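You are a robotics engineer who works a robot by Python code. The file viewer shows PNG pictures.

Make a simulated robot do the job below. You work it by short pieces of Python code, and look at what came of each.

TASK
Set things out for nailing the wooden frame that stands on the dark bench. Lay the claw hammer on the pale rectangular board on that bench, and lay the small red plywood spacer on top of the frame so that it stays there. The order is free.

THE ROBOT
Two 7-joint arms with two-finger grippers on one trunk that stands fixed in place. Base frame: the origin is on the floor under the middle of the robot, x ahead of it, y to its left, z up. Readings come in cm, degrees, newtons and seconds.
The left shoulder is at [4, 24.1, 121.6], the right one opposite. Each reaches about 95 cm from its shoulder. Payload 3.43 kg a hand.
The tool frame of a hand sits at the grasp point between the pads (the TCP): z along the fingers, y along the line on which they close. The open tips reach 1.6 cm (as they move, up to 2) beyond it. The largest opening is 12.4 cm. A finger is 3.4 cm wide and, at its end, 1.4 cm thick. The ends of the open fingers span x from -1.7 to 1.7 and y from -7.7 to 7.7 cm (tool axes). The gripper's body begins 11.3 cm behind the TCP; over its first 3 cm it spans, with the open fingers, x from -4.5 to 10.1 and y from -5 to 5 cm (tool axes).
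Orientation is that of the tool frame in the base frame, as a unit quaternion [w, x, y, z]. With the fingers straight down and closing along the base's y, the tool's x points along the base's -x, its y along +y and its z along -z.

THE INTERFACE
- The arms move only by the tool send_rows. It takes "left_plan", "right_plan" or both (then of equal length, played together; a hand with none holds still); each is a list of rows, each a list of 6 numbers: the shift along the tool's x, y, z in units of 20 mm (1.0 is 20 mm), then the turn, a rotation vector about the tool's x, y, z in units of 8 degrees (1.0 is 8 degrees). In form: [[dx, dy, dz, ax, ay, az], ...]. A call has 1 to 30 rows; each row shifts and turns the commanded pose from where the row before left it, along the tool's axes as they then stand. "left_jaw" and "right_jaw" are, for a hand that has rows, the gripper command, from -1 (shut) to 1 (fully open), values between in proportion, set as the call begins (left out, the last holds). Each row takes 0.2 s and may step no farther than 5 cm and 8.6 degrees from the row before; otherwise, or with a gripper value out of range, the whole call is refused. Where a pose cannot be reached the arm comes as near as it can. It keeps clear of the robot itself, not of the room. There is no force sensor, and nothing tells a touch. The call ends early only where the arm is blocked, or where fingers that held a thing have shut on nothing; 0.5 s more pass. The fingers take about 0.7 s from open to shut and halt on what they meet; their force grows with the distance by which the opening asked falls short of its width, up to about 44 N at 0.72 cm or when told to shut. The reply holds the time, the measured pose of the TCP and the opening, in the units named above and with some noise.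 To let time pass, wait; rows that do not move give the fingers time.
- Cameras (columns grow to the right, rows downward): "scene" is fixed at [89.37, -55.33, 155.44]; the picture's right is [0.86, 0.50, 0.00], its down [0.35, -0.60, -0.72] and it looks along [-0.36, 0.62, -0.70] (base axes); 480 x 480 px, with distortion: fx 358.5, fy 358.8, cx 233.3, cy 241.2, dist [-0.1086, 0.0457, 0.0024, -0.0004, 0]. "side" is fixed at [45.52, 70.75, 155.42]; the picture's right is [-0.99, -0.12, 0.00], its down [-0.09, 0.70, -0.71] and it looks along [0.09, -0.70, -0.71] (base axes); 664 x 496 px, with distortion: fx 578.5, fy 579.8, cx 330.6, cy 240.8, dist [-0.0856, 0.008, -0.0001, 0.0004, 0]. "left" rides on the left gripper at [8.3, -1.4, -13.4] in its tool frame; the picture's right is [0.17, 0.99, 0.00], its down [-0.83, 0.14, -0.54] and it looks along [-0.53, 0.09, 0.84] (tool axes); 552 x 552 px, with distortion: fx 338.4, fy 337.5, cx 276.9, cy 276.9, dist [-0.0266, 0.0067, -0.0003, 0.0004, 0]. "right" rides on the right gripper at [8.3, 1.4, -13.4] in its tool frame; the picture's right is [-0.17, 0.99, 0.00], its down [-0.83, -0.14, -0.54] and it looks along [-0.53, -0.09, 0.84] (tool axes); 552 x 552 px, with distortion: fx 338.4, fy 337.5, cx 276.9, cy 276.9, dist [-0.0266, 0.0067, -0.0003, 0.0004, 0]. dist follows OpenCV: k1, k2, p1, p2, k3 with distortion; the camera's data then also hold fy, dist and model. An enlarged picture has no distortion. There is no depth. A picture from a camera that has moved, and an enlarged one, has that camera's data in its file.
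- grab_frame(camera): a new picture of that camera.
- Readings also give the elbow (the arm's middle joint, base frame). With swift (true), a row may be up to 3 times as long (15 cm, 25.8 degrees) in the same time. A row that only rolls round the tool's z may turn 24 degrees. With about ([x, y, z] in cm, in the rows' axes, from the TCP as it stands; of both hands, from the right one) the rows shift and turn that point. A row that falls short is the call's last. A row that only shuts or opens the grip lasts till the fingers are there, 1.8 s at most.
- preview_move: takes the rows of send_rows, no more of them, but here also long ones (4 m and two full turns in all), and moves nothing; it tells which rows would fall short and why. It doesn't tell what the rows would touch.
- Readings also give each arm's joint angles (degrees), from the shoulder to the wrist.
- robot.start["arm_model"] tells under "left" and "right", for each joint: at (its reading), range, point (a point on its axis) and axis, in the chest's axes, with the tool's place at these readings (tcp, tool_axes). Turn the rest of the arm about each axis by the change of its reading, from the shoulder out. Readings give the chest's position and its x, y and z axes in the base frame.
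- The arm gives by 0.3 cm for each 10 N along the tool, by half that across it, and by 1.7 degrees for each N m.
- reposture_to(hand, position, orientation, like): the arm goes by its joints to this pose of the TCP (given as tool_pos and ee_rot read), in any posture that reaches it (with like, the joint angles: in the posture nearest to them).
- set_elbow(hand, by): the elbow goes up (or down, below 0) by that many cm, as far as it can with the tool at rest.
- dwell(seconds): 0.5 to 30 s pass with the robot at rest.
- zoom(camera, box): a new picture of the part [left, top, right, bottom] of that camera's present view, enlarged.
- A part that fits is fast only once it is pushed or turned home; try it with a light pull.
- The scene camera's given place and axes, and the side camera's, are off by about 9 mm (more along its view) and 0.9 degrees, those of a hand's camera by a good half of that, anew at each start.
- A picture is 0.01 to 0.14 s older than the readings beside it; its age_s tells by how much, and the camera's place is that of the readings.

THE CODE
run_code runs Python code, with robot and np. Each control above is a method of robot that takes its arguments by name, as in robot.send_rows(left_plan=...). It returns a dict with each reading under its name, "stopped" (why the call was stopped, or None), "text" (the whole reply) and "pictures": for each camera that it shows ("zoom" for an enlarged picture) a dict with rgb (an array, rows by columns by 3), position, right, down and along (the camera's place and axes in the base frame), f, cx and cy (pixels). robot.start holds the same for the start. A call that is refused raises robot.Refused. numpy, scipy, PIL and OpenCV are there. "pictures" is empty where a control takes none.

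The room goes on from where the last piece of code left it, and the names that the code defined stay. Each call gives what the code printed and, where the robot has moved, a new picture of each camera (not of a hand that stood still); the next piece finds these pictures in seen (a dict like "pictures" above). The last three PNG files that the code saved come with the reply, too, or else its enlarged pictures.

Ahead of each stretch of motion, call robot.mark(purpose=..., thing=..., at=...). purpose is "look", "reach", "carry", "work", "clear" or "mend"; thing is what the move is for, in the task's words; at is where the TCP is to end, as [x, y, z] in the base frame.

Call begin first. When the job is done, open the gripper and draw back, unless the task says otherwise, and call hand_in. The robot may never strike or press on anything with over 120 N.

Request:
begin()

```text
The code runs in /workdir/runs/start0.
clock: 0.0
left_tool_pos: [32.46, 25.91, 118.62]
left_ee_rot: [0.0, -0.102, 0.995, -0.001]
left_gripper_width: 12.38
left_joint angles: [110.8, 61.4, -71.1, 129.1, -113.8, 143.9, -149.4]
left_elbow: [22.42, 54.93, 129.6]
right_tool_pos: [39.91, -11.51, 113.91]
right_ee_rot: [0.0, -0.101, 0.995, 0.001]
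right_gripper_width: 12.41
right_joint angles: [113.0, 37.2, -87.6, 117.6, -105.7, 117.7, -149.1]
right_elbow: [32.49, -43.98, 133.77]
chest position: [-0.13, 0.04, 121.51]
chest axes: [[1.0, 0.0, 0.0], [0.0, 1.0, 0.0], [0.0, 0.0, 1.0]]
at 0 s; pictures: scene, right, left, side
```

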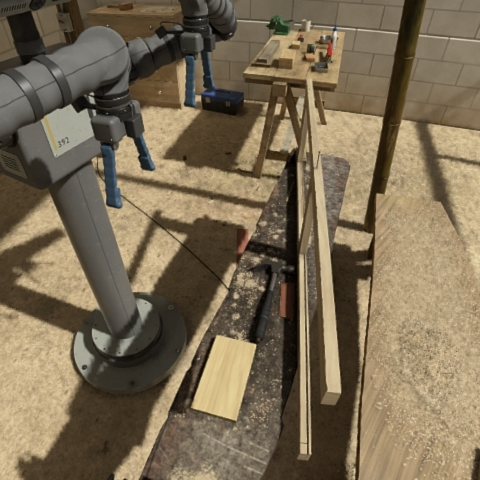

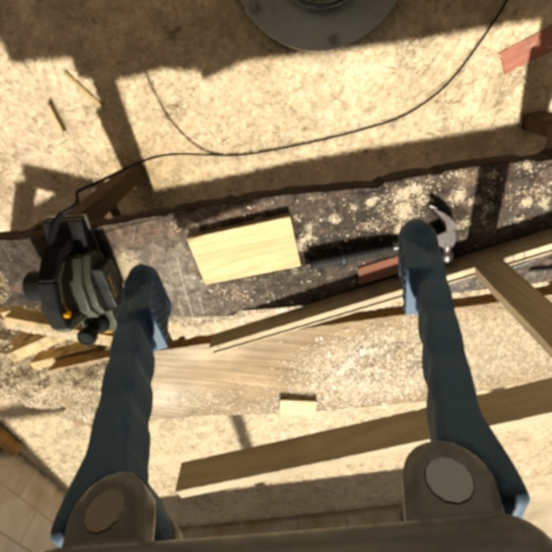

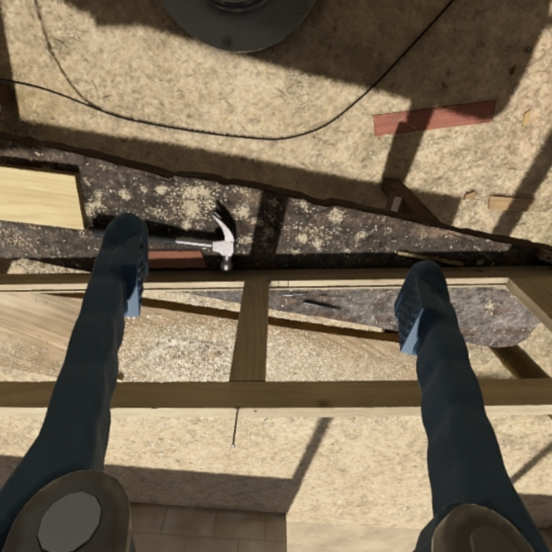

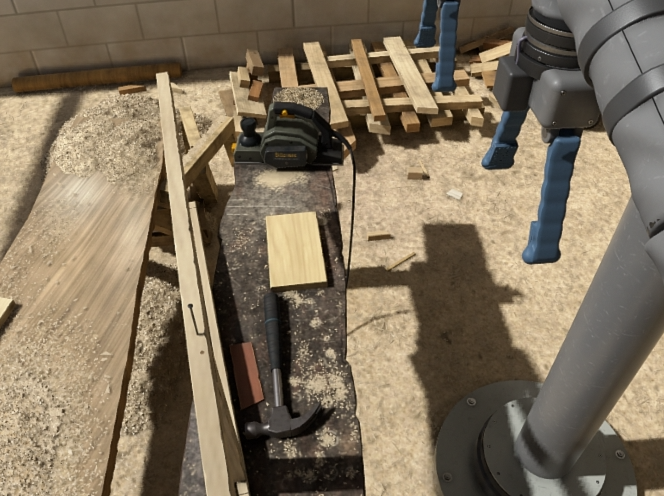

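```python
from PIL import Image
print(robot.start.keys())
P0=robot.start['pictures']
for k,p in P0.items():
    print(k,{a:b for a,b in p.items() if a!='rgb'})
print(robot.start['arm_model'])
Z={}
def zm(name,cam,box):
    r=robot.zoom(camera=cam,box=box)
    p=r['pictures']['zoom']
    Z[name]=p
    Image.fromarray(p['rgb']).save(name+'.png')
    print(name,p['rgb'].shape,{a:b for a,b in p.items() if a!='rgb'})
    return p
zm('s1','side',[160,270,380,490])
zm('c1','scene',[180,230,380,430])
zm('l1','left',[120,170,300,350])
```

```text
dict_keys(['stopped', 'text', 'clock', 'left_tool_pos', 'left_ee_rot', 'left_gripper_width', 'left_joint angles', 'left_elbow', 'right_tool_pos', 'right_ee_rot', 'right_gripper_width', 'right_joint angles', 'right_elbow', 'chest position', 'chest axes', 'pictures', 'arm_model'])
scene {'position': array([ 89.37, -55.33, 155.44]), 'right': array([0.8638, 0.5038, 0.    ]), 'down': array([ 0.3505, -0.6009, -0.7184]), 'along': array([-0.3619,  0.6205, -0.6956]), 'f': 358.5, 'cx': 233.3, 'cy': 241.2, 'fy': 358.8, 'dist': array([-0.1086,  0.0457,  0.0024, -0.0004,  0.    ]), 'model': 'radial', 'age_s': 0.048}
right {'position': array([ 31.66, -11.77, 127.35]), 'right': array([-0.034 ,  0.9994,  0.0025]), 'down': array([0.8416, 0.0273, 0.5395]), 'along': array([ 0.5391,  0.0204, -0.8421]), 'f': 338.4, 'cx': 276.9, 'cy': 276.9, 'fy': 337.5, 'dist': array([-0.0266,  0.0067, -0.0003,  0.0004,  0.    ]), 'model': 'radial', 'age_s': 0.034}
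left {'position': array([ 24.58,  22.83, 131.99]), 'right': array([-3.610e-01,  9.326e-01, -6.000e-04]), 'down': array([0.7856, 0.3044, 0.5386]), 'along': array([ 0.5024,  0.194 , -0.8426]), 'f': 338.4, 'cx': 276.9, 'cy': 276.9, 'fy': 337.5, 'dist': array([-0.0266,  0.0067, -0.0003,  0.0004,  0.    ]), 'model': 'radial', 'age_s': 0.015}
side {'position': array([ 45.52,  70.75, 155.42]), 'right': array([-0.9926, -0.1216,  0.    ]), 'down': array([-0.0859,  0.7015, -0.7075]), 'along': array([ 0.086 , -0.7022, -0.7068]), 'f': 578.5, 'cx': 330.6, 'cy': 240.8, 'fy': 579.8, 'dist': array([-0.0856,  0.008 , -0.0001,  0.0004,  0.    ]), 'model': 'radial', 'age_s': 0.039}
{'left': {'at': [110.83, 61.38, -71.06, 129.12, -113.77, 143.89, -149.43], 'range': [[-66.0, 170.0], [-23.0, 147.0], [-147.0, 147.0], [2.0, 144.0], [-164.0, 164.0], [-164.0, 164.0], [-172.0, 172.0]], 'point': [[4.0, 16.83, 0.0], [4.0, 24.12, 0.0], [8.92, 33.77, 1.87], [22.46, 54.86, 8.11], [27.29, 46.46, 13.5], [32.5, 25.98, 21.58], [32.5, 25.97, 16.08]], 'axis': [[0.0, -1.0, 0.0], [-0.3557, 0.0, 0.9346], [-0.4476, -0.8779, -0.1703], [0.6028, -0.1555, -0.7826], [-0.23, 0.9053, -0.357], [0.2801, 0.8203, 0.4987], [0.0004, 0.0017, 1.0]], 'slides': [False, False, False, False, False, False, False], 'tcp': [32.49, 25.93, -2.92], 'tool_axes': [[-0.9792, -0.203, 0.0008], [-0.203, 0.9792, -0.0016], [-0.0004, -0.0017, -1.0]]}, 'right': {'at': [112.98, 37.22, -87.6, 117.59, -105.67, 117.68, -149.14], 'range': [[-66.0, 170.0], [-23.0, 147.0], [-147.0, 147.0], [2.0, 144.0], [-164.0, 164.0], [-164.0, 164.0], [-172.0, 172.0]], 'point': [[4.0, -16.84, 0.0], [4.0, -24.13, 0.0], [12.06, -30.77, 3.42], [32.54, -43.79, 12.25], [36.83, -33.83, 14.56], [39.98, -11.53, 16.81], [39.97, -11.53, 11.31]], 'axis': [[0.0, -1.0, 0.0], [0.3905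, 0.0, -0.9206], [0.7331, -0.6048, 0.311], [-0.4135, -0.0334, 0.9099], [0.1391, 0.9853, 0.0994], [-0.5839, 0.6404, -0.4989], [-0.0006, 0.0014, -1.0]], 'slides': [False, False, False, False, False, False, False], 'tcp': [39.96, -11.5, -7.69], 'tool_axes': [[-0.9799, -0.1996, 0.0003], [-0.1996, 0.9799, 0.0015], [-0.0006, 0.0014, -1.0]]}}
s1 (498, 664, 3) {'position': array([ 45.52,  70.75, 155.42]), 'right': array([-0.9926, -0.1216,  0.    ]), 'down': array([-0.0859,  0.7015, -0.7075]), 'along': array([ 0.086 , -0.7022, -0.7068]), 'f': 1276.8, 'cx': 469.6, 'cy': -64.5, 'age_s': 0.039}
c1 (480, 480, 3) {'position': array([ 89.37, -55.33, 155.44]), 'right': array([0.8638, 0.5038, 0.    ]), 'down': array([ 0.3505, -0.6009, -0.7184]), 'along': array([-0.3619,  0.6205, -0.6956]), 'f': 829.1, 'cx': 126.5, 'cy': 26.7, 'age_s': 0.048}
l1 (552, 552, 3) {'position': array([ 24.58,  22.83, 131.99]), 'right': array([-3.610e-01,  9.326e-01, -6.000e-04]), 'down': array([0.7856, 0.3044, 0.5386]), 'along': array([ 0.5024,  0.194 , -0.8426]), 'f': 1027.1, 'cx': 480.8, 'cy': 327.8, 'age_s': 0.015}
at 0 s; pictures: s1.png, c1.png, l1.png
```

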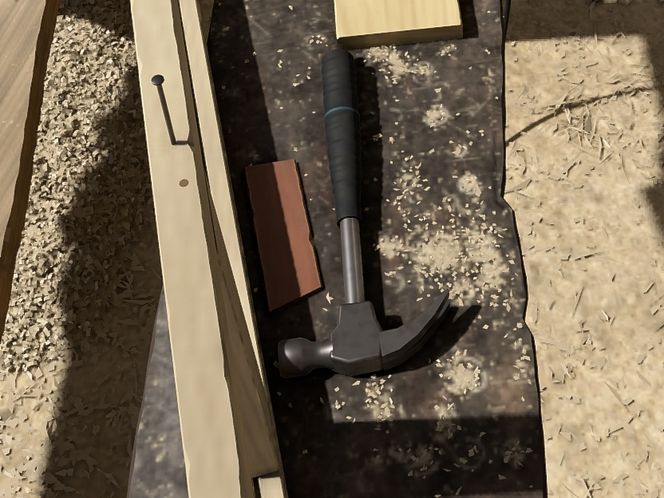

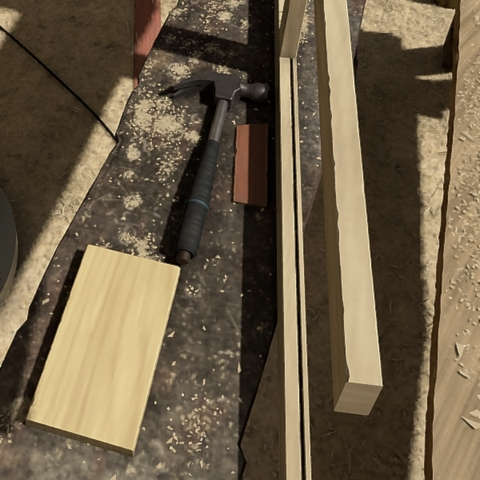

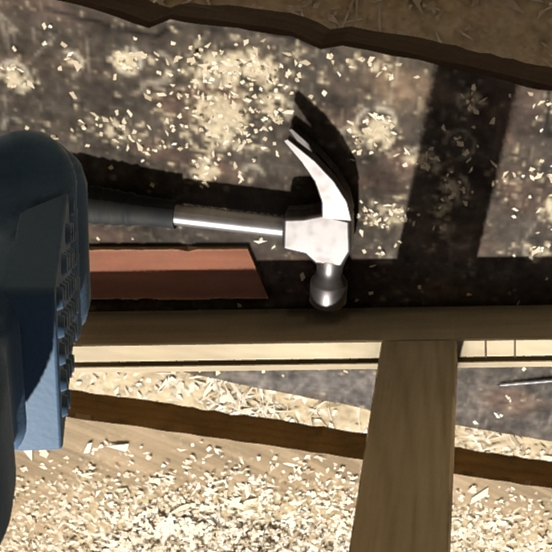

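```python
zm('r1','right',[170,170,330,330])
zm('r2','right',[320,170,480,330])
zm('s2','side',[220,190,380,310])
```

```text
r1 (552, 552, 3) {'position': array([ 31.66, -11.77, 127.35]), 'right': array([-0.034 ,  0.9994,  0.0025]), 'down': array([0.8416, 0.0273, 0.5395]), 'along': array([ 0.5391,  0.0204, -0.8421]), 'f': 1159.0, 'cx': 368.7, 'cy': 368.7, 'age_s': 0.034}
r2 (552, 552, 3) {'position': array([ 31.66, -11.77, 127.35]), 'right': array([-0.034 ,  0.9994,  0.0025]), 'down': array([0.8416, 0.0273, 0.5395]), 'along': array([ 0.5391,  0.0204, -0.8421]), 'f': 1152.5, 'cx': -146.8, 'cy': 368.7, 'age_s': 0.034}
s2 (498, 664, 3) {'position': array([ 45.52,  70.75, 155.42]), 'right': array([-0.9926, -0.1216,  0.    ]), 'down': array([-0.0859,  0.7015, -0.7075]), 'along': array([ 0.086 , -0.7022, -0.7068]), 'f': 2391.1, 'cx': 459.3, 'cy': 210.8, 'age_s': 0.039}
at 0 s; pictures: r1.png, r2.png, s2.png
```

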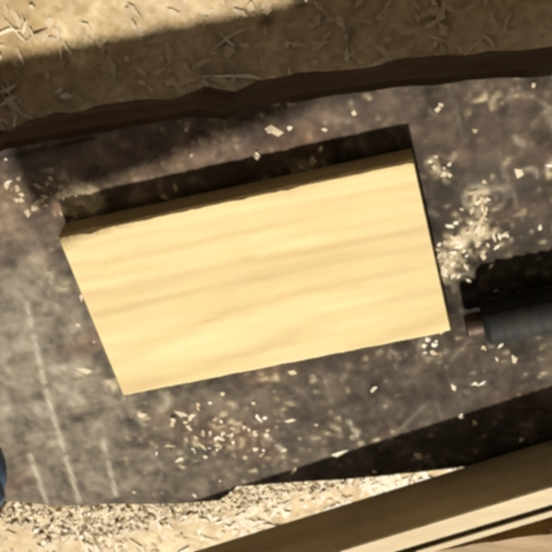

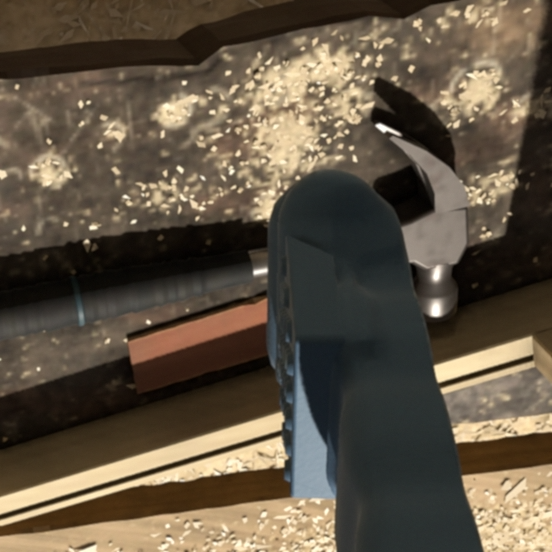

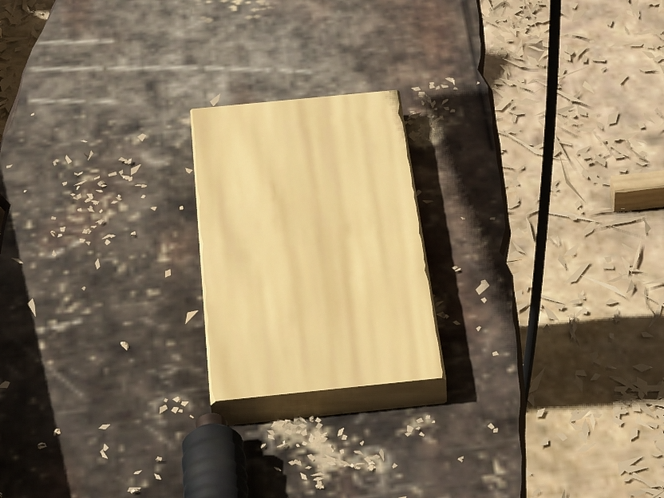

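```python
zm('s3','side',[100,50,300,250])
zm('c2','scene',[240,70,380,210])
zm('l2','left',[160,320,320,480])
```

```text
s3 (498, 664, 3) {'position': array([ 45.52,  70.75, 155.42]), 'right': array([-0.9926, -0.1216,  0.    ]), 'down': array([-0.0859,  0.7015, -0.7075]), 'along': array([ 0.086 , -0.7022, -0.7068]), 'f': 1409.8, 'cx': 657.1, 'cy': 475.2, 'age_s': 0.039}
c2 (480, 480, 3) {'position': array([ 89.37, -55.33, 155.44]), 'right': array([0.8638, 0.5038, 0.    ]), 'down': array([ 0.3505, -0.6009, -0.7184]), 'along': array([-0.3619,  0.6205, -0.6956]), 'f': 1166.3, 'cx': -19.9, 'cy': 581.6, 'age_s': 0.048}
l2 (552, 552, 3) {'position': array([ 24.58,  22.83, 131.99]), 'right': array([-3.610e-01,  9.326e-01, -6.000e-04]), 'down': array([0.7856, 0.3044, 0.5386]), 'along': array([ 0.5024,  0.194 , -0.8426]), 'f': 1146.6, 'cx': 402.8, 'cy': -146.8, 'age_s': 0.015}
at 0 s; pictures: s3.png, c2.png, l2.png
```

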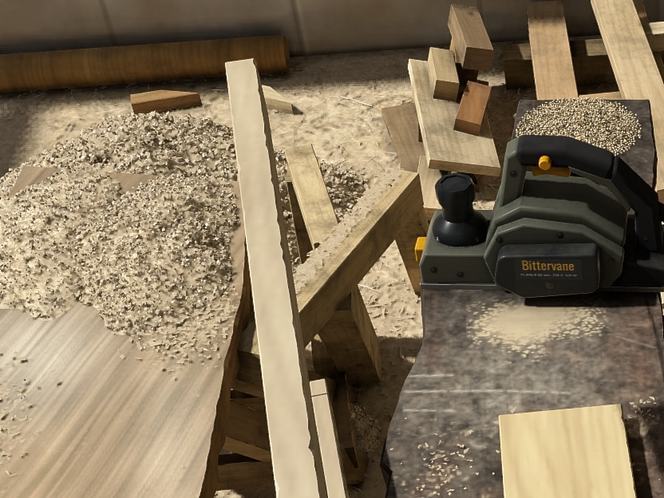

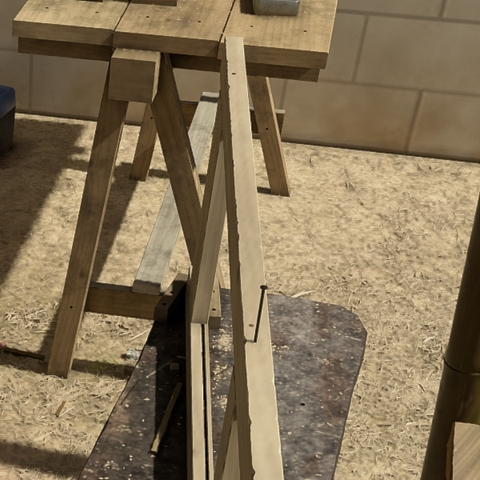

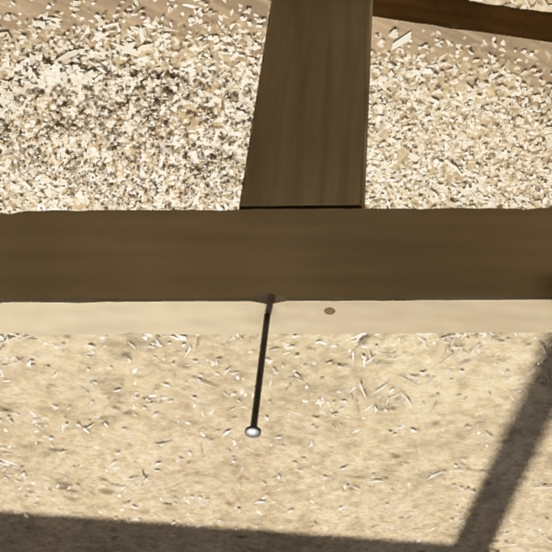

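```python
from scipy.spatial.transform import Rotation as Rot
from scipy.optimize import least_squares
import cv2
def camR(p): return np.array([p['right'],p['down'],p['along']]).T
def nrm(p,uv):
    if 'dist' in p and p.get('dist') is not None:
        K=np.array([[p['f'],0,p['cx']],[0,p.get('fy',p['f']),p['cy']],[0,0,1]])
        x=cv2.undistortPoints(np.array([[uv]],float),K,np.array(p['dist']))[0,0]
        return np.array([x[0],x[1],1])
    return np.array([(uv[0]-p['cx'])/p['f'],(uv[1]-p['cy'])/p['f'],1])
camof={'s':'side','c':'scene','l':'left','r':'right'}
obs={
'bA':[('s2',(191,109)),('r1',(124,394)),('c1',(134,451))],
'bB':[('s2',(397,90)),('r1',(60,238)),('c1',(26,420))],
'bC':[('s2',(446,376)),('r1',(414,162)),('c1',(89,245))],
'bD':[('s2',(211,402)),('r1',(450,329)),('c1',(180,266))],
'sA':[('s1',(246,166)),('c1',(267,206)),('r2',(138,393))],
'sB':[('s1',(295,159)),('c1',(233,202)),('r2',(129,341))],
'sC':[('s1',(323,287)),('c1',(237,125)),('l1',(248,249))],
'sD':[('s1',(269,310)),('c1',(267,124)),('l1',(268,298))],
'nh':[('s1',(157,80)),('c2',(264,287)),('l2',(252,432))],
'nb':[('s1',(174,143)),('c2',(256,341)),('l2',(268,312))],
'spot':[('s1',(183,183)),('c2',(250,326)),('l2',(329,311))],
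'claw':[('s1',(448,291)),('c1',(160,92)),('l1',(286,139)),('r2',(375,124))],
}
def tri(o,corr=None):
    A=np.zeros((3,3));b=np.zeros(3);rays=[]
    for n,uv in o:
        p=Z[n];R=camR(p);c=np.array(p['position'])
        if corr is not None:
            cc=corr[n[0]]; c=c+R@cc[:3]; R=R@Rot.from_rotvec(cc[3:]).as_matrix()
        d=R@nrm(p,uv);d/=np.linalg.norm(d)
        M=np.eye(3)-np.outer(d,d);A+=M;b+=M@c;rays.append((c,M))
    X=np.linalg.solve(A,b)
    return X,[round(float(np.linalg.norm(M@(X-c))),2) for c,M in rays]
for k,o in obs.items():
    X,e=tri(o);print(k,X.round(2),e)
```

```text
bA [ 74.   -27.1   63.33] [1.09, 1.25, 0.72]
bB [ 62.58 -30.14  63.28] [1.09, 1.37, 0.76]
bC [57.   -8.78 63.38] [1.05, 1.24, 0.75]
bD [68.34 -5.74 63.43] [0.84, 1.07, 0.65]
sA [73.77  8.61 62.04] [0.88, 0.64, 1.01]
sB [69.67  7.23 61.86] [0.85, 0.78, 1.18]
sC [64.77 19.23 61.95] [0.96, 0.59, 1.22]
sD [68.53 21.73 61.88] [0.82, 0.67, 1.22]
nh [ 66.11  32.72 105.69] [0.53, 0.77, 1.08]
nb [ 66.22  32.8  100.36] [0.52, 0.69, 1.01]
spot [ 64.98  35.12 100.37] [0.51, 0.88, 1.15]
claw [54.   19.05 63.66] [0.59, 2.13, 1.71, 0.65]
at 0 s; pictures: none, as the robot has not moved
```

```python
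def proj(p,X,cc=None):
    R=camR(p);c=np.array(p['position'])
    if cc is not None:
        c=c+R@cc[:3]; R=R@Rot.from_rotvec(cc[3:]).as_matrix()
    Y=R.T@(np.asarray(X,float)-c)
    return Y[:2]/Y[2]
def topix(p,X,cc=None):
    x=proj(p,X,cc)
    if p.get('dist') is not None:
        K=np.array([[p['f'],0,p['cx']],[0,p.get('fy',p['f']),p['cy']],[0,0,1]])
        return cv2.projectPoints(np.array([[x[0],x[1],1.]]),np.zeros(3),np.zeros(3),K,np.array(p['dist']))[0].ravel()
    return np.array([x[0]*p['f']+p['cx'],x[1]*p['f']+p['cy']])
def bundle(obs,fixed={}):
    keys=[k for k in obs if k not in fixed]
    X0=np.array([tri(obs[k])[0] for k in keys])
    cs='sclr'
    sig={'s':np.r_[[.5,.5,.8],[np.radians(.55)]*3],'c':np.r_[[.5,.5,.8],[np.radians(.55)]*3],
         'l':np.r_[[.3,.3,.45],[np.radians(.32)]*3],'r':np.r_[[.3,.3,.45],[np.radians(.32)]*3]}
    def res(v):
        corr={c:v[6*i:6*i+6] for i,c in enumerate(cs)}
        X=v[24:].reshape(-1,3);r=[]
        D=dict(zip(keys,X));D.update(fixed)
        for k in obs:
            for n,uv in obs[k]:
                p=Z[n]
                r+=list((proj(p,D[k],corr[n[0]])-nrm(p,uv)[:2])*p['f']/1.2)
        for c in cs: r+=list(corr[c]/sig[c])
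        return np.array(r)
    s=least_squares(res,np.r_[np.zeros(24),X0.ravel()],x_scale='jac',loss='soft_l1',f_scale=2)
    corr={c:s.x[6*i:6*i+6] for i,c in enumerate(cs)}
    cov=np.linalg.inv(s.jac.T@s.jac)
    sd=np.sqrt(np.diag(cov))[24:].reshape(-1,3)
    return corr,dict(zip(keys,s.x[24:].reshape(-1,3))),dict(zip(keys,sd)),s
corr,PT,SD,s=bundle(obs)
for c in corr: print(c,corr[c][:3].round(2),np.degrees(corr[c][3:]).round(2))
for k in PT: print(k,PT[k].round(2),SD[k].round(2),tri(obs[k],corr)[1])
zm('s4','side',[225,335,335,445])
zm('c3','scene',[230,255,310,335])
zm('c4','scene',[280,370,360,470])
```

```text
s [-0.29 -0.28 -0.6 ] [-0.14 -0.71  0.31]
c [ 0.46 -0.2   0.43] [0.21 0.59 0.33]
l [-0.04 -0.39  0.31] [ 0.18  0.08 -0.42]
r [-0.05  0.07 -0.32] [ 0.09 -0.15  0.54]
bA [ 74.85 -26.68  63.52] [0.48 0.42 0.69] [0.03, 0.03, 0.02]
bB [ 63.38 -29.59  63.55] [0.44 0.43 0.7 ] [0.05, 0.05, 0.09]
bC [57.83 -8.2  63.72] [0.4  0.35 0.64] [0.18, 0.07, 0.15]
bD [69.36 -5.29 63.53] [0.44 0.35 0.64] [0.05, 0.06, 0.05]
sA [74.87  9.09 62.17] [0.47 0.35 0.65] [0.12, 0.11, 0.02]
sB [70.74  7.8  62.1 ] [0.45 0.35 0.65] [0.09, 0.13, 0.17]
sC [65.65 19.66 61.84] [0.43 0.36 0.67] [0.08, 0.25, 0.22]
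sD [69.49 22.19 61.72] [0.45 0.37 0.67] [0.07, 0.13, 0.18]
nh [ 67.16  33.13 105.55] [0.38 0.32 0.36] [0.03, 0.03, 0.05]
nb [ 67.21  33.2  100.15] [0.38 0.33 0.39] [0.04, 0.1, 0.08]
spot [ 66.01  35.59 100.2 ] [0.38 0.34 0.39] [0.03, 0.08, 0.06]
claw [55.11 19.72 63.27] [0.39 0.35 0.63] [0.57, 1.18, 0.53, 0.17]
s4 (498, 664, 3) {'position': array([ 45.52,  70.75, 155.42]), 'right': array([-0.9926, -0.1216,  0.    ]), 'down': array([-0.0859,  0.7015, -0.7075]), 'along': array([ 0.086 , -0.7022, -0.7068]), 'f': 2562.3, 'cx': 559.4, 'cy': -417.2, 'age_s': 0.039}
c3 (480, 480, 3) {'position': array([ 89.37, -55.33, 155.44]), 'right': array([0.8638, 0.5038, 0.    ]), 'down': array([ 0.3505, -0.6009, -0.7184]), 'along': array([-0.3619,  0.6205, -0.6956]), 'f': 2127.2, 'cx': 19.6, 'cy': -82.0, 'age_s': 0.048}
c4 (480, 480, 3) {'position': array([ 89.37, -55.33, 155.44]), 'right': array([0.8638, 0.5038, 0.    ]), 'down': array([ 0.3505, -0.6009, -0.7184]), 'along': array([-0.3619,  0.6205, -0.6956]), 'f': 1587.1, 'cx': -158.8, 'cy': -577.3, 'age_s': 0.048}
at 0 s; pictures: s4.png, c3.png, c4.png
```

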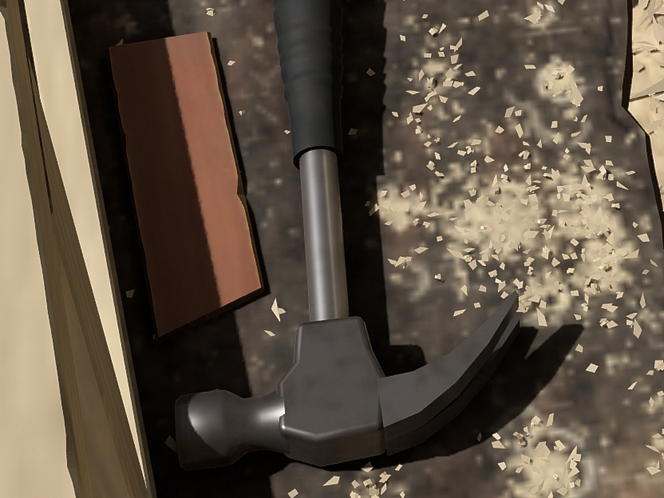

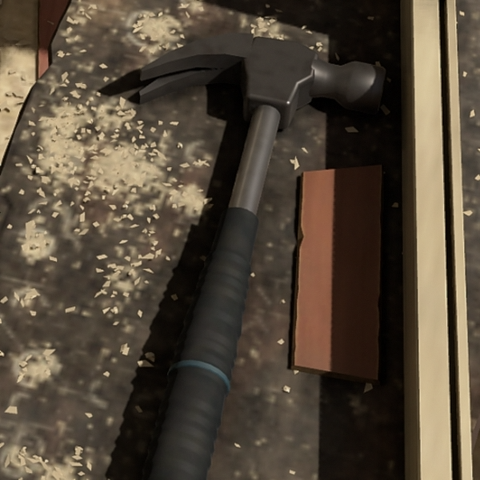

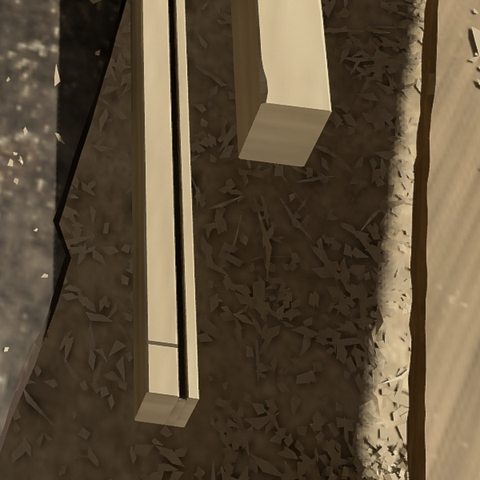

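```python
zm('r3','right',[140,420,260,540])
zm('r4','right',[180,300,280,400])
zm('s5','side',[230,270,330,350])
```

```text
r3 (552, 552, 3) {'position': array([ 31.66, -11.77, 127.35]), 'right': array([-0.034 ,  0.9994,  0.0025]), 'down': array([0.8416, 0.0273, 0.5395]), 'along': array([ 0.5391,  0.0204, -0.8421]), 'f': 1500.3, 'cx': 622.7, 'cy': -639.5, 'age_s': 0.034}
r4 (552, 552, 3) {'position': array([ 31.66, -11.77, 127.35]), 'right': array([-0.034 ,  0.9994,  0.0025]), 'down': array([0.8416, 0.0273, 0.5395]), 'along': array([ 0.5391,  0.0204, -0.8421]), 'f': 1849.6, 'cx': 534.0, 'cy': -126.8, 'age_s': 0.034}
s5 (498, 664, 3) {'position': array([ 45.52,  70.75, 155.42]), 'right': array([-0.9926, -0.1216,  0.    ]), 'down': array([-0.0859,  0.7015, -0.7075]), 'along': array([ 0.086 , -0.7022, -0.7068]), 'f': 3582.9, 'cx': 647.1, 'cy': -180.8, 'age_s': 0.039}
at 0 s; pictures: r3.png, r4.png, s5.png
```

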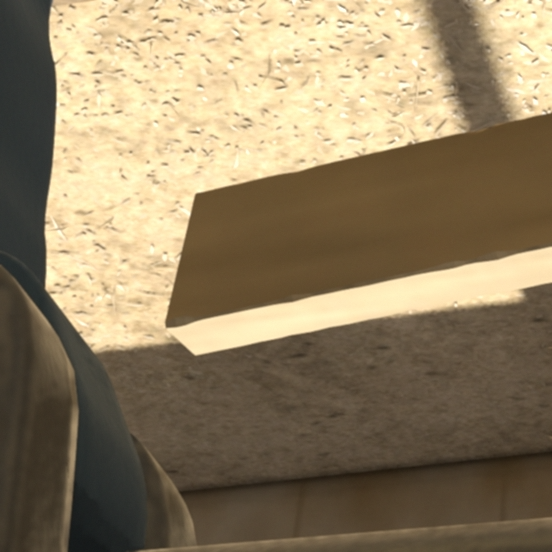

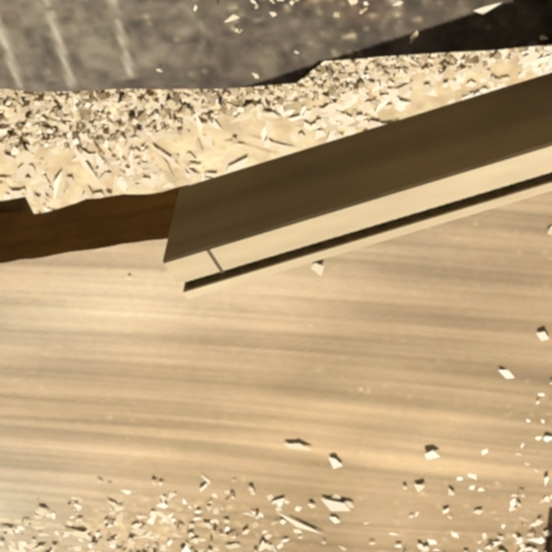

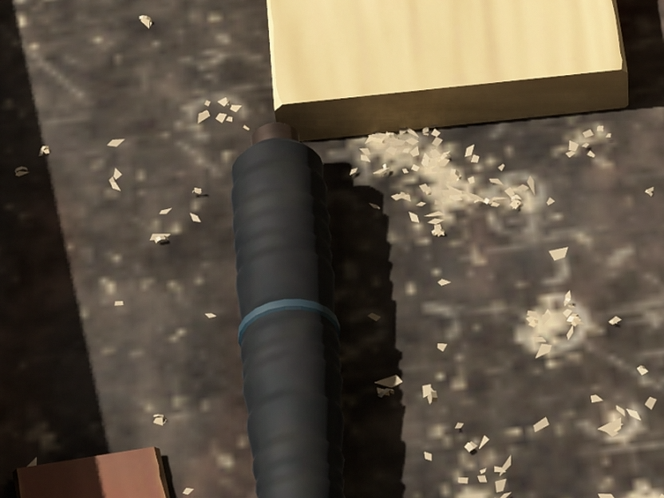

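```python
obs.pop('claw',None)
obs.update({
'tN':[('s3',(254,59)),('c4',(261,102)),('r3',(165,327))],
'tF':[('s3',(225,62)),('c4',(331,111)),('r3',(197,355))],
'tNb':[('c4',(238,158)),('r3',(196,194))],
'lN':[('s3',(331,378)),('c4',(148,392)),('r4',(164,262))],
'lF':[('s3',(309,381)),('c4',(198,400)),('r4',(187,298))],
'sA':[('s4',(109,47)),('c3',(378,378)),('r2',(138,393))],
'sB':[('s4',(208,32)),('c3',(293,367)),('r2',(129,341))],
'sC':[('s4',(262,288)),('c3',(303,171)),('l1',(248,249))],
'sD':[('s4',(157,336)),('c3',(382,165)),('l1',(268,298))],
})
corr,PT,SD,s=bundle(obs)
for c in corr: print(c,corr[c][:3].round(2),np.degrees(corr[c][3:]).round(2))
for k in PT: print(k,PT[k].round(2),SD[k].round(2),tri(obs[k],corr)[1])
ham={
'gripend':[('s4',(318,157)),('c3',(242,212)),('l1',(174,216)),('r2',(251,265))],
'neck':[('s4',(329,325)),('c3',(267,113)),('l1',(285,227))],
'ring':[('s5',(289,333)),('c3',(200,384)),('r2',(79,300))],
'butt':[('s5',(277,142)),('c1',(184,259)),('r1',(466,322))],
'face':[('s4',(178,432)),('c3',(383,88)),('l1',(328,300))],
}
for k,o in ham.items(): print(k,tri(o,corr))
def onz(n,uv,z,p=None,cc=None):
    if p is None: p=Z[n]; cc=corr[n[0]]
    R=camR(p);c=np.array(p['position'])
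    if cc is not None:
        c=c+R@cc[:3]; R=R@Rot.from_rotvec(cc[3:]).as_matrix()
    d=R@nrm(p,uv); return c+d*(z-c[2])/d[2]
def ortho(p,cc,z,xr,yr,res=20):
    xs=np.arange(xr[0],xr[1],1/res);ys=np.arange(yr[0],yr[1],1/res)
    Y,X=np.meshgrid(ys,xs)
    R=camR(p);c=np.array(p['position'])
    if cc is not None:
        c=c+R@cc[:3]; R=R@Rot.from_rotvec(cc[3:]).as_matrix()
    W=(np.stack([X,Y,np.full_like(X,z)],-1)-c)@R
    x=W[...,0]/W[...,2];y=W[...,1]/W[...,2]
    if p.get('dist') is not None:
        k1,k2,p1,p2,k3=p['dist'];r2=x*x+y*y;g=1+k1*r2+k2*r2*r2
        x,y=x*g+2*p1*x*y+p2*(r2+2*x*x),y*g+p1*(r2+2*y*y)+2*p2*x*y
    im=cv2.remap(p['rgb'],(x*p['f']+p['cx']).astype('f'),(y*p.get('fy',p['f'])+p['cy']).astype('f'),cv2.INTER_CUBIC)
    im=im.copy()
    for gx in range(int(np.ceil(xr[0]/5))*5,int(xr[1]),5):
        r=int((gx-xr[0])*res);cv2.line(im,(0,r),(im.shape[1],r),(0,255,255),1);cv2.putText(im,'x%d'%gx,(0,r-2),0,.45,(0,255,0),1)
    for gy in range(int(np.ceil(yr[0]/5))*5,int(yr[1]),5):
        r=int((gy-yr[0])*res);cv2.line(im,(r,0),(r,im.shape[0]),(0,255,255),1);cv2.putText(im,'y%d'%gy,(r+2,12),0,.45,(0,255,0),1)
    return im
def gam(im,g=.6): return (255*(im/255.)**g).astype('u1')
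Image.fromarray(gam(ortho(Z['s1'],corr['s'],62.9,(50,82),(-12,32)))).save('o1.png')
Image.fromarray(gam(ortho(Z['c1'],corr['c'],62.9,(50,82),(-12,32)))).save('o2.png')
Image.fromarray(gam(ortho(Z['l1'],corr['l'],62.9,(50,82),(-12,32)))).save('o3.png')
```

```text
s [-0.09 -0.54 -0.34] [-0.18 -0.71  0.34]
c [ 1.06 -0.4   0.17] [0.23 0.11 0.36]
l [ 0.02 -0.22  0.64] [ 0.11  0.02 -0.1 ]
r [-0.14 -0.1  -0.37] [ 0.09 -0.18  0.44]
bA [ 74.62 -26.76  63.66] [0.48 0.41 0.63] [0.02, 0.07, 0.07]
bB [ 63.17 -29.69  63.67] [0.44 0.41 0.64] [0.04, 0.03, 0.07]
bC [57.6  -8.35 63.86] [0.4  0.34 0.61] [0.12, 0.02, 0.11]
bD [69.11 -5.43 63.68] [0.43 0.34 0.61] [0.08, 0.13, 0.1]
sA [74.57  8.99 62.33] [0.46 0.34 0.61] [0.03, 0.06, 0.08]
sB [70.47  7.62 62.18] [0.44 0.34 0.62] [0.01, 0.06, 0.06]
sC [65.49 19.69 62.31] [0.42 0.35 0.63] [0.01, 0.01, 0.02]
sD [69.2  22.28 62.32] [0.44 0.36 0.63] [0.03, 0.02, 0.03]
nh [ 66.9   32.99 105.78] [0.36 0.32 0.37] [0.05, 0.04, 0.02]
nb [ 66.94  33.08 100.44] [0.36 0.32 0.4 ] [0.06, 0.12, 0.08]
spot [ 65.75  35.44 100.5 ] [0.36 0.33 0.4 ] [0.01, 0.07, 0.07]
tN [ 90.91 -26.97 100.39] [0.48 0.36 0.41] [0.09, 0.08, 0.04]
tF [ 93.09 -26.08 100.38] [0.49 0.36 0.41] [0.04, 0.02, 0.03]
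tNb [ 90.92 -26.98  95.58] [0.49 0.37 0.43] [0.01, 0.01]
lN [ 91.28 -26.8   66.81] [0.55 0.42 0.61] [0.29, 0.19, 0.13]
lF [ 93.52 -25.93  66.85] [0.56 0.42 0.61] [0.47, 0.34, 0.16]
gripend (array([64.09507126, 14.13994526, 63.59435073]), [0.06, 0.2, 0.11, 0.15])
neck (array([62.19709742, 21.7170116 , 63.39728869]), [0.15, 0.04, 0.17])
ring (array([66.92976297,  3.60415607, 63.25476406]), [0.05, 0.06, 0.08])
butt (array([68.85348806, -4.19630736, 63.30893419]), [0.03, 0.26, 0.28])
face (array([67.16016074, 26.68045392, 63.32061577]), [0.06, 0.11, 0.14])
at 0 s; pictures: o1.png, o2.png, o3.png
```

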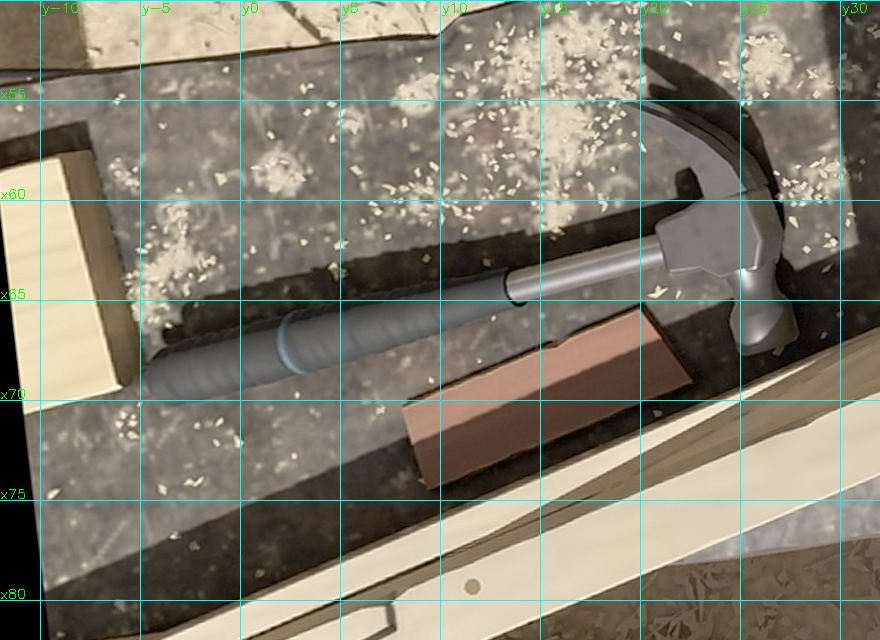

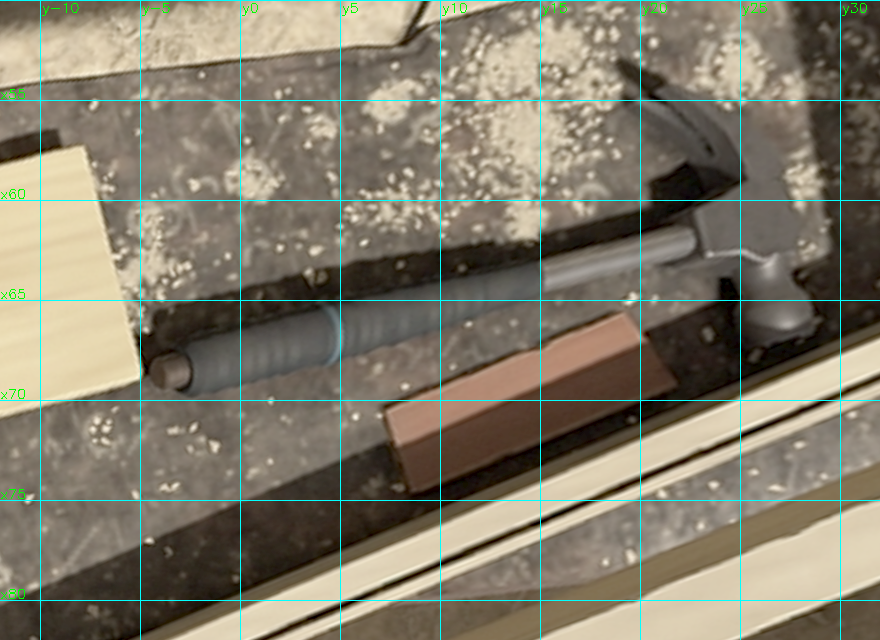

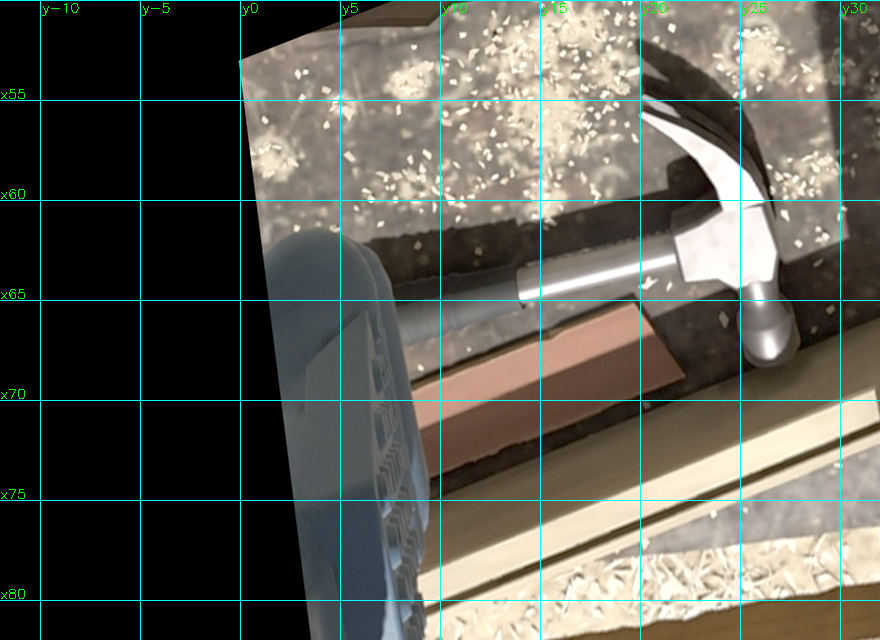

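```python
zm('s6','side',[450,120,610,280])
zm('c5','scene',[80,130,170,220])
zm('s7','side',[440,0,664,168])
print(onz('s3',(430,288),61.8),onz('s3',(600,305),61.8))
```

```text
s6 (498, 664, 3) {'position': array([ 45.52,  70.75, 155.42]), 'right': array([-0.9926, -0.1216,  0.    ]), 'down': array([-0.0859,  0.7015, -0.7075]), 'along': array([ 0.086 , -0.7022, -0.7068]), 'f': 1763.9, 'cx': -287.1, 'cy': 376.3, 'age_s': 0.039}
c5 (480, 480, 3) {'position': array([ 89.37, -55.33, 155.44]), 'right': array([0.8638, 0.5038, 0.    ]), 'down': array([ 0.3505, -0.6009, -0.7184]), 'along': array([-0.3619,  0.6205, -0.6956]), 'f': 1823.8, 'cx': 803.2, 'cy': 586.0, 'age_s': 0.048}
s7 (498, 664, 3) {'position': array([ 45.52,  70.75, 155.42]), 'right': array([-0.9926, -0.1216,  0.    ]), 'down': array([-0.0859,  0.7015, -0.7075]), 'along': array([ 0.086 , -0.7022, -0.7068]), 'f': 1608.0, 'cx': -305.4, 'cy': 699.7, 'age_s': 0.039}
[ 86.88224188 -47.9504695   61.8       ] [ 67.98625402 -47.05238762  61.8       ]
at 0 s; pictures: s6.png, c5.png, s7.png
```

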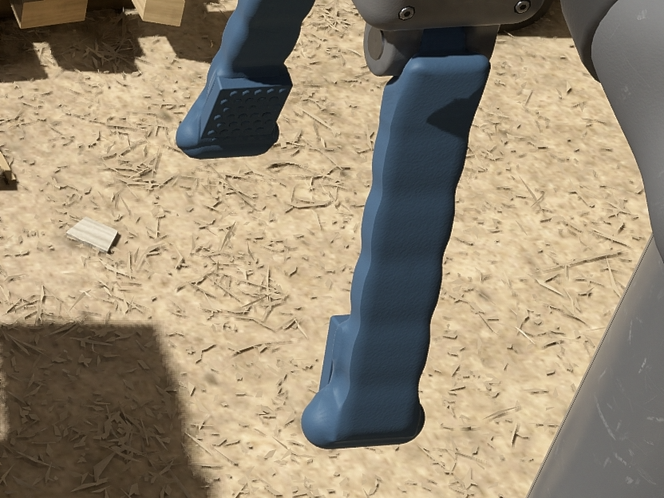

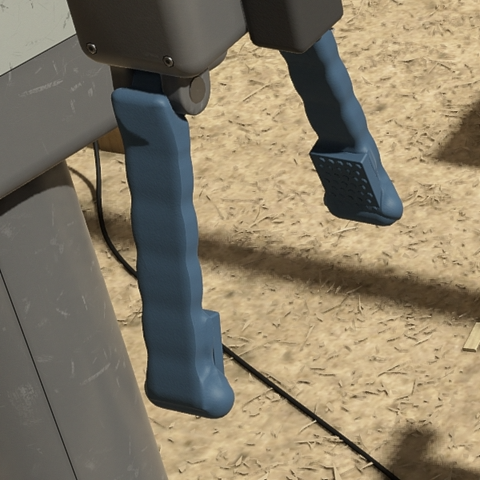

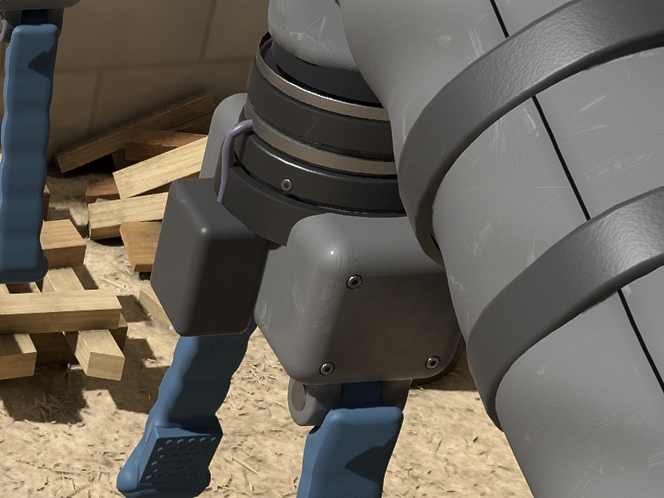

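```python
zm('s8','side',[380,10,500,100])
zm('c6','scene',[160,50,240,130])
zm('l3','left',[80,190,200,330])
a=Z['l3']['rgb']
zm('l4','left',[360,235,480,375])
zm('r5','right',[85,240,205,380])
zm('r6','right',[360,195,480,335])
Image.fromarray(np.vstack([np.hstack([Z['l3']['rgb'],Z['l4']['rgb']]),np.hstack([Z['r5']['rgb'],Z['r6']['rgb']])])).save('f.png')
Image.fromarray(Z['s8']['rgb']).save('s8b.png');Image.fromarray(Z['c6']['rgb']).save('c6b.png')
```

```text
s8 (498, 664, 3) {'position': array([ 45.52,  70.75, 155.42]), 'right': array([-0.9926, -0.1216,  0.    ]), 'down': array([-0.0859,  0.7015, -0.7075]), 'along': array([ 0.086 , -0.7022, -0.7068]), 'f': 3067.7, 'cx': -258.4, 'cy': 1247.0, 'age_s': 0.039}
c6 (480, 480, 3) {'position': array([ 89.37, -55.33, 155.44]), 'right': array([0.8638, 0.5038, 0.    ]), 'down': array([ 0.3505, -0.6009, -0.7184]), 'along': array([-0.3619,  0.6205, -0.6956]), 'f': 2006.5, 'cx': 432.9, 'cy': 1109.5, 'age_s': 0.048}
l3 (552, 552, 3) {'position': array([ 24.58,  22.83, 131.99]), 'right': array([-3.610e-01,  9.326e-01, -6.000e-04]), 'down': array([0.7856, 0.3044, 0.5386]), 'along': array([ 0.5024,  0.194 , -0.8426]), 'f': 1317.3, 'cx': 813.2, 'cy': 342.4, 'age_s': 0.015}
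l4 (552, 552, 3) {'position': array([ 24.58,  22.83, 131.99]), 'right': array([-3.610e-01,  9.326e-01, -6.000e-04]), 'down': array([0.7856, 0.3044, 0.5386]), 'along': array([ 0.5024,  0.194 , -0.8426]), 'f': 1318.1, 'cx': -285.8, 'cy': 164.7, 'age_s': 0.015}
r5 (552, 552, 3) {'position': array([ 31.66, -11.77, 127.35]), 'right': array([-0.034 ,  0.9994,  0.0025]), 'down': array([0.8416, 0.0273, 0.5395]), 'along': array([ 0.5391,  0.0204, -0.8421]), 'f': 1317.3, 'cx': 793.7, 'cy': 144.9, 'age_s': 0.034}
r6 (552, 552, 3) {'position': array([ 31.66, -11.77, 127.35]), 'right': array([-0.034 ,  0.9994,  0.0025]), 'down': array([0.8416, 0.0273, 0.5395]), 'along': array([ 0.5391,  0.0204, -0.8421]), 'f': 1318.1, 'cx': -285.3, 'cy': 322.7, 'age_s': 0.034}
at 0 s; pictures: f.png, s8b.png, c6b.png
```

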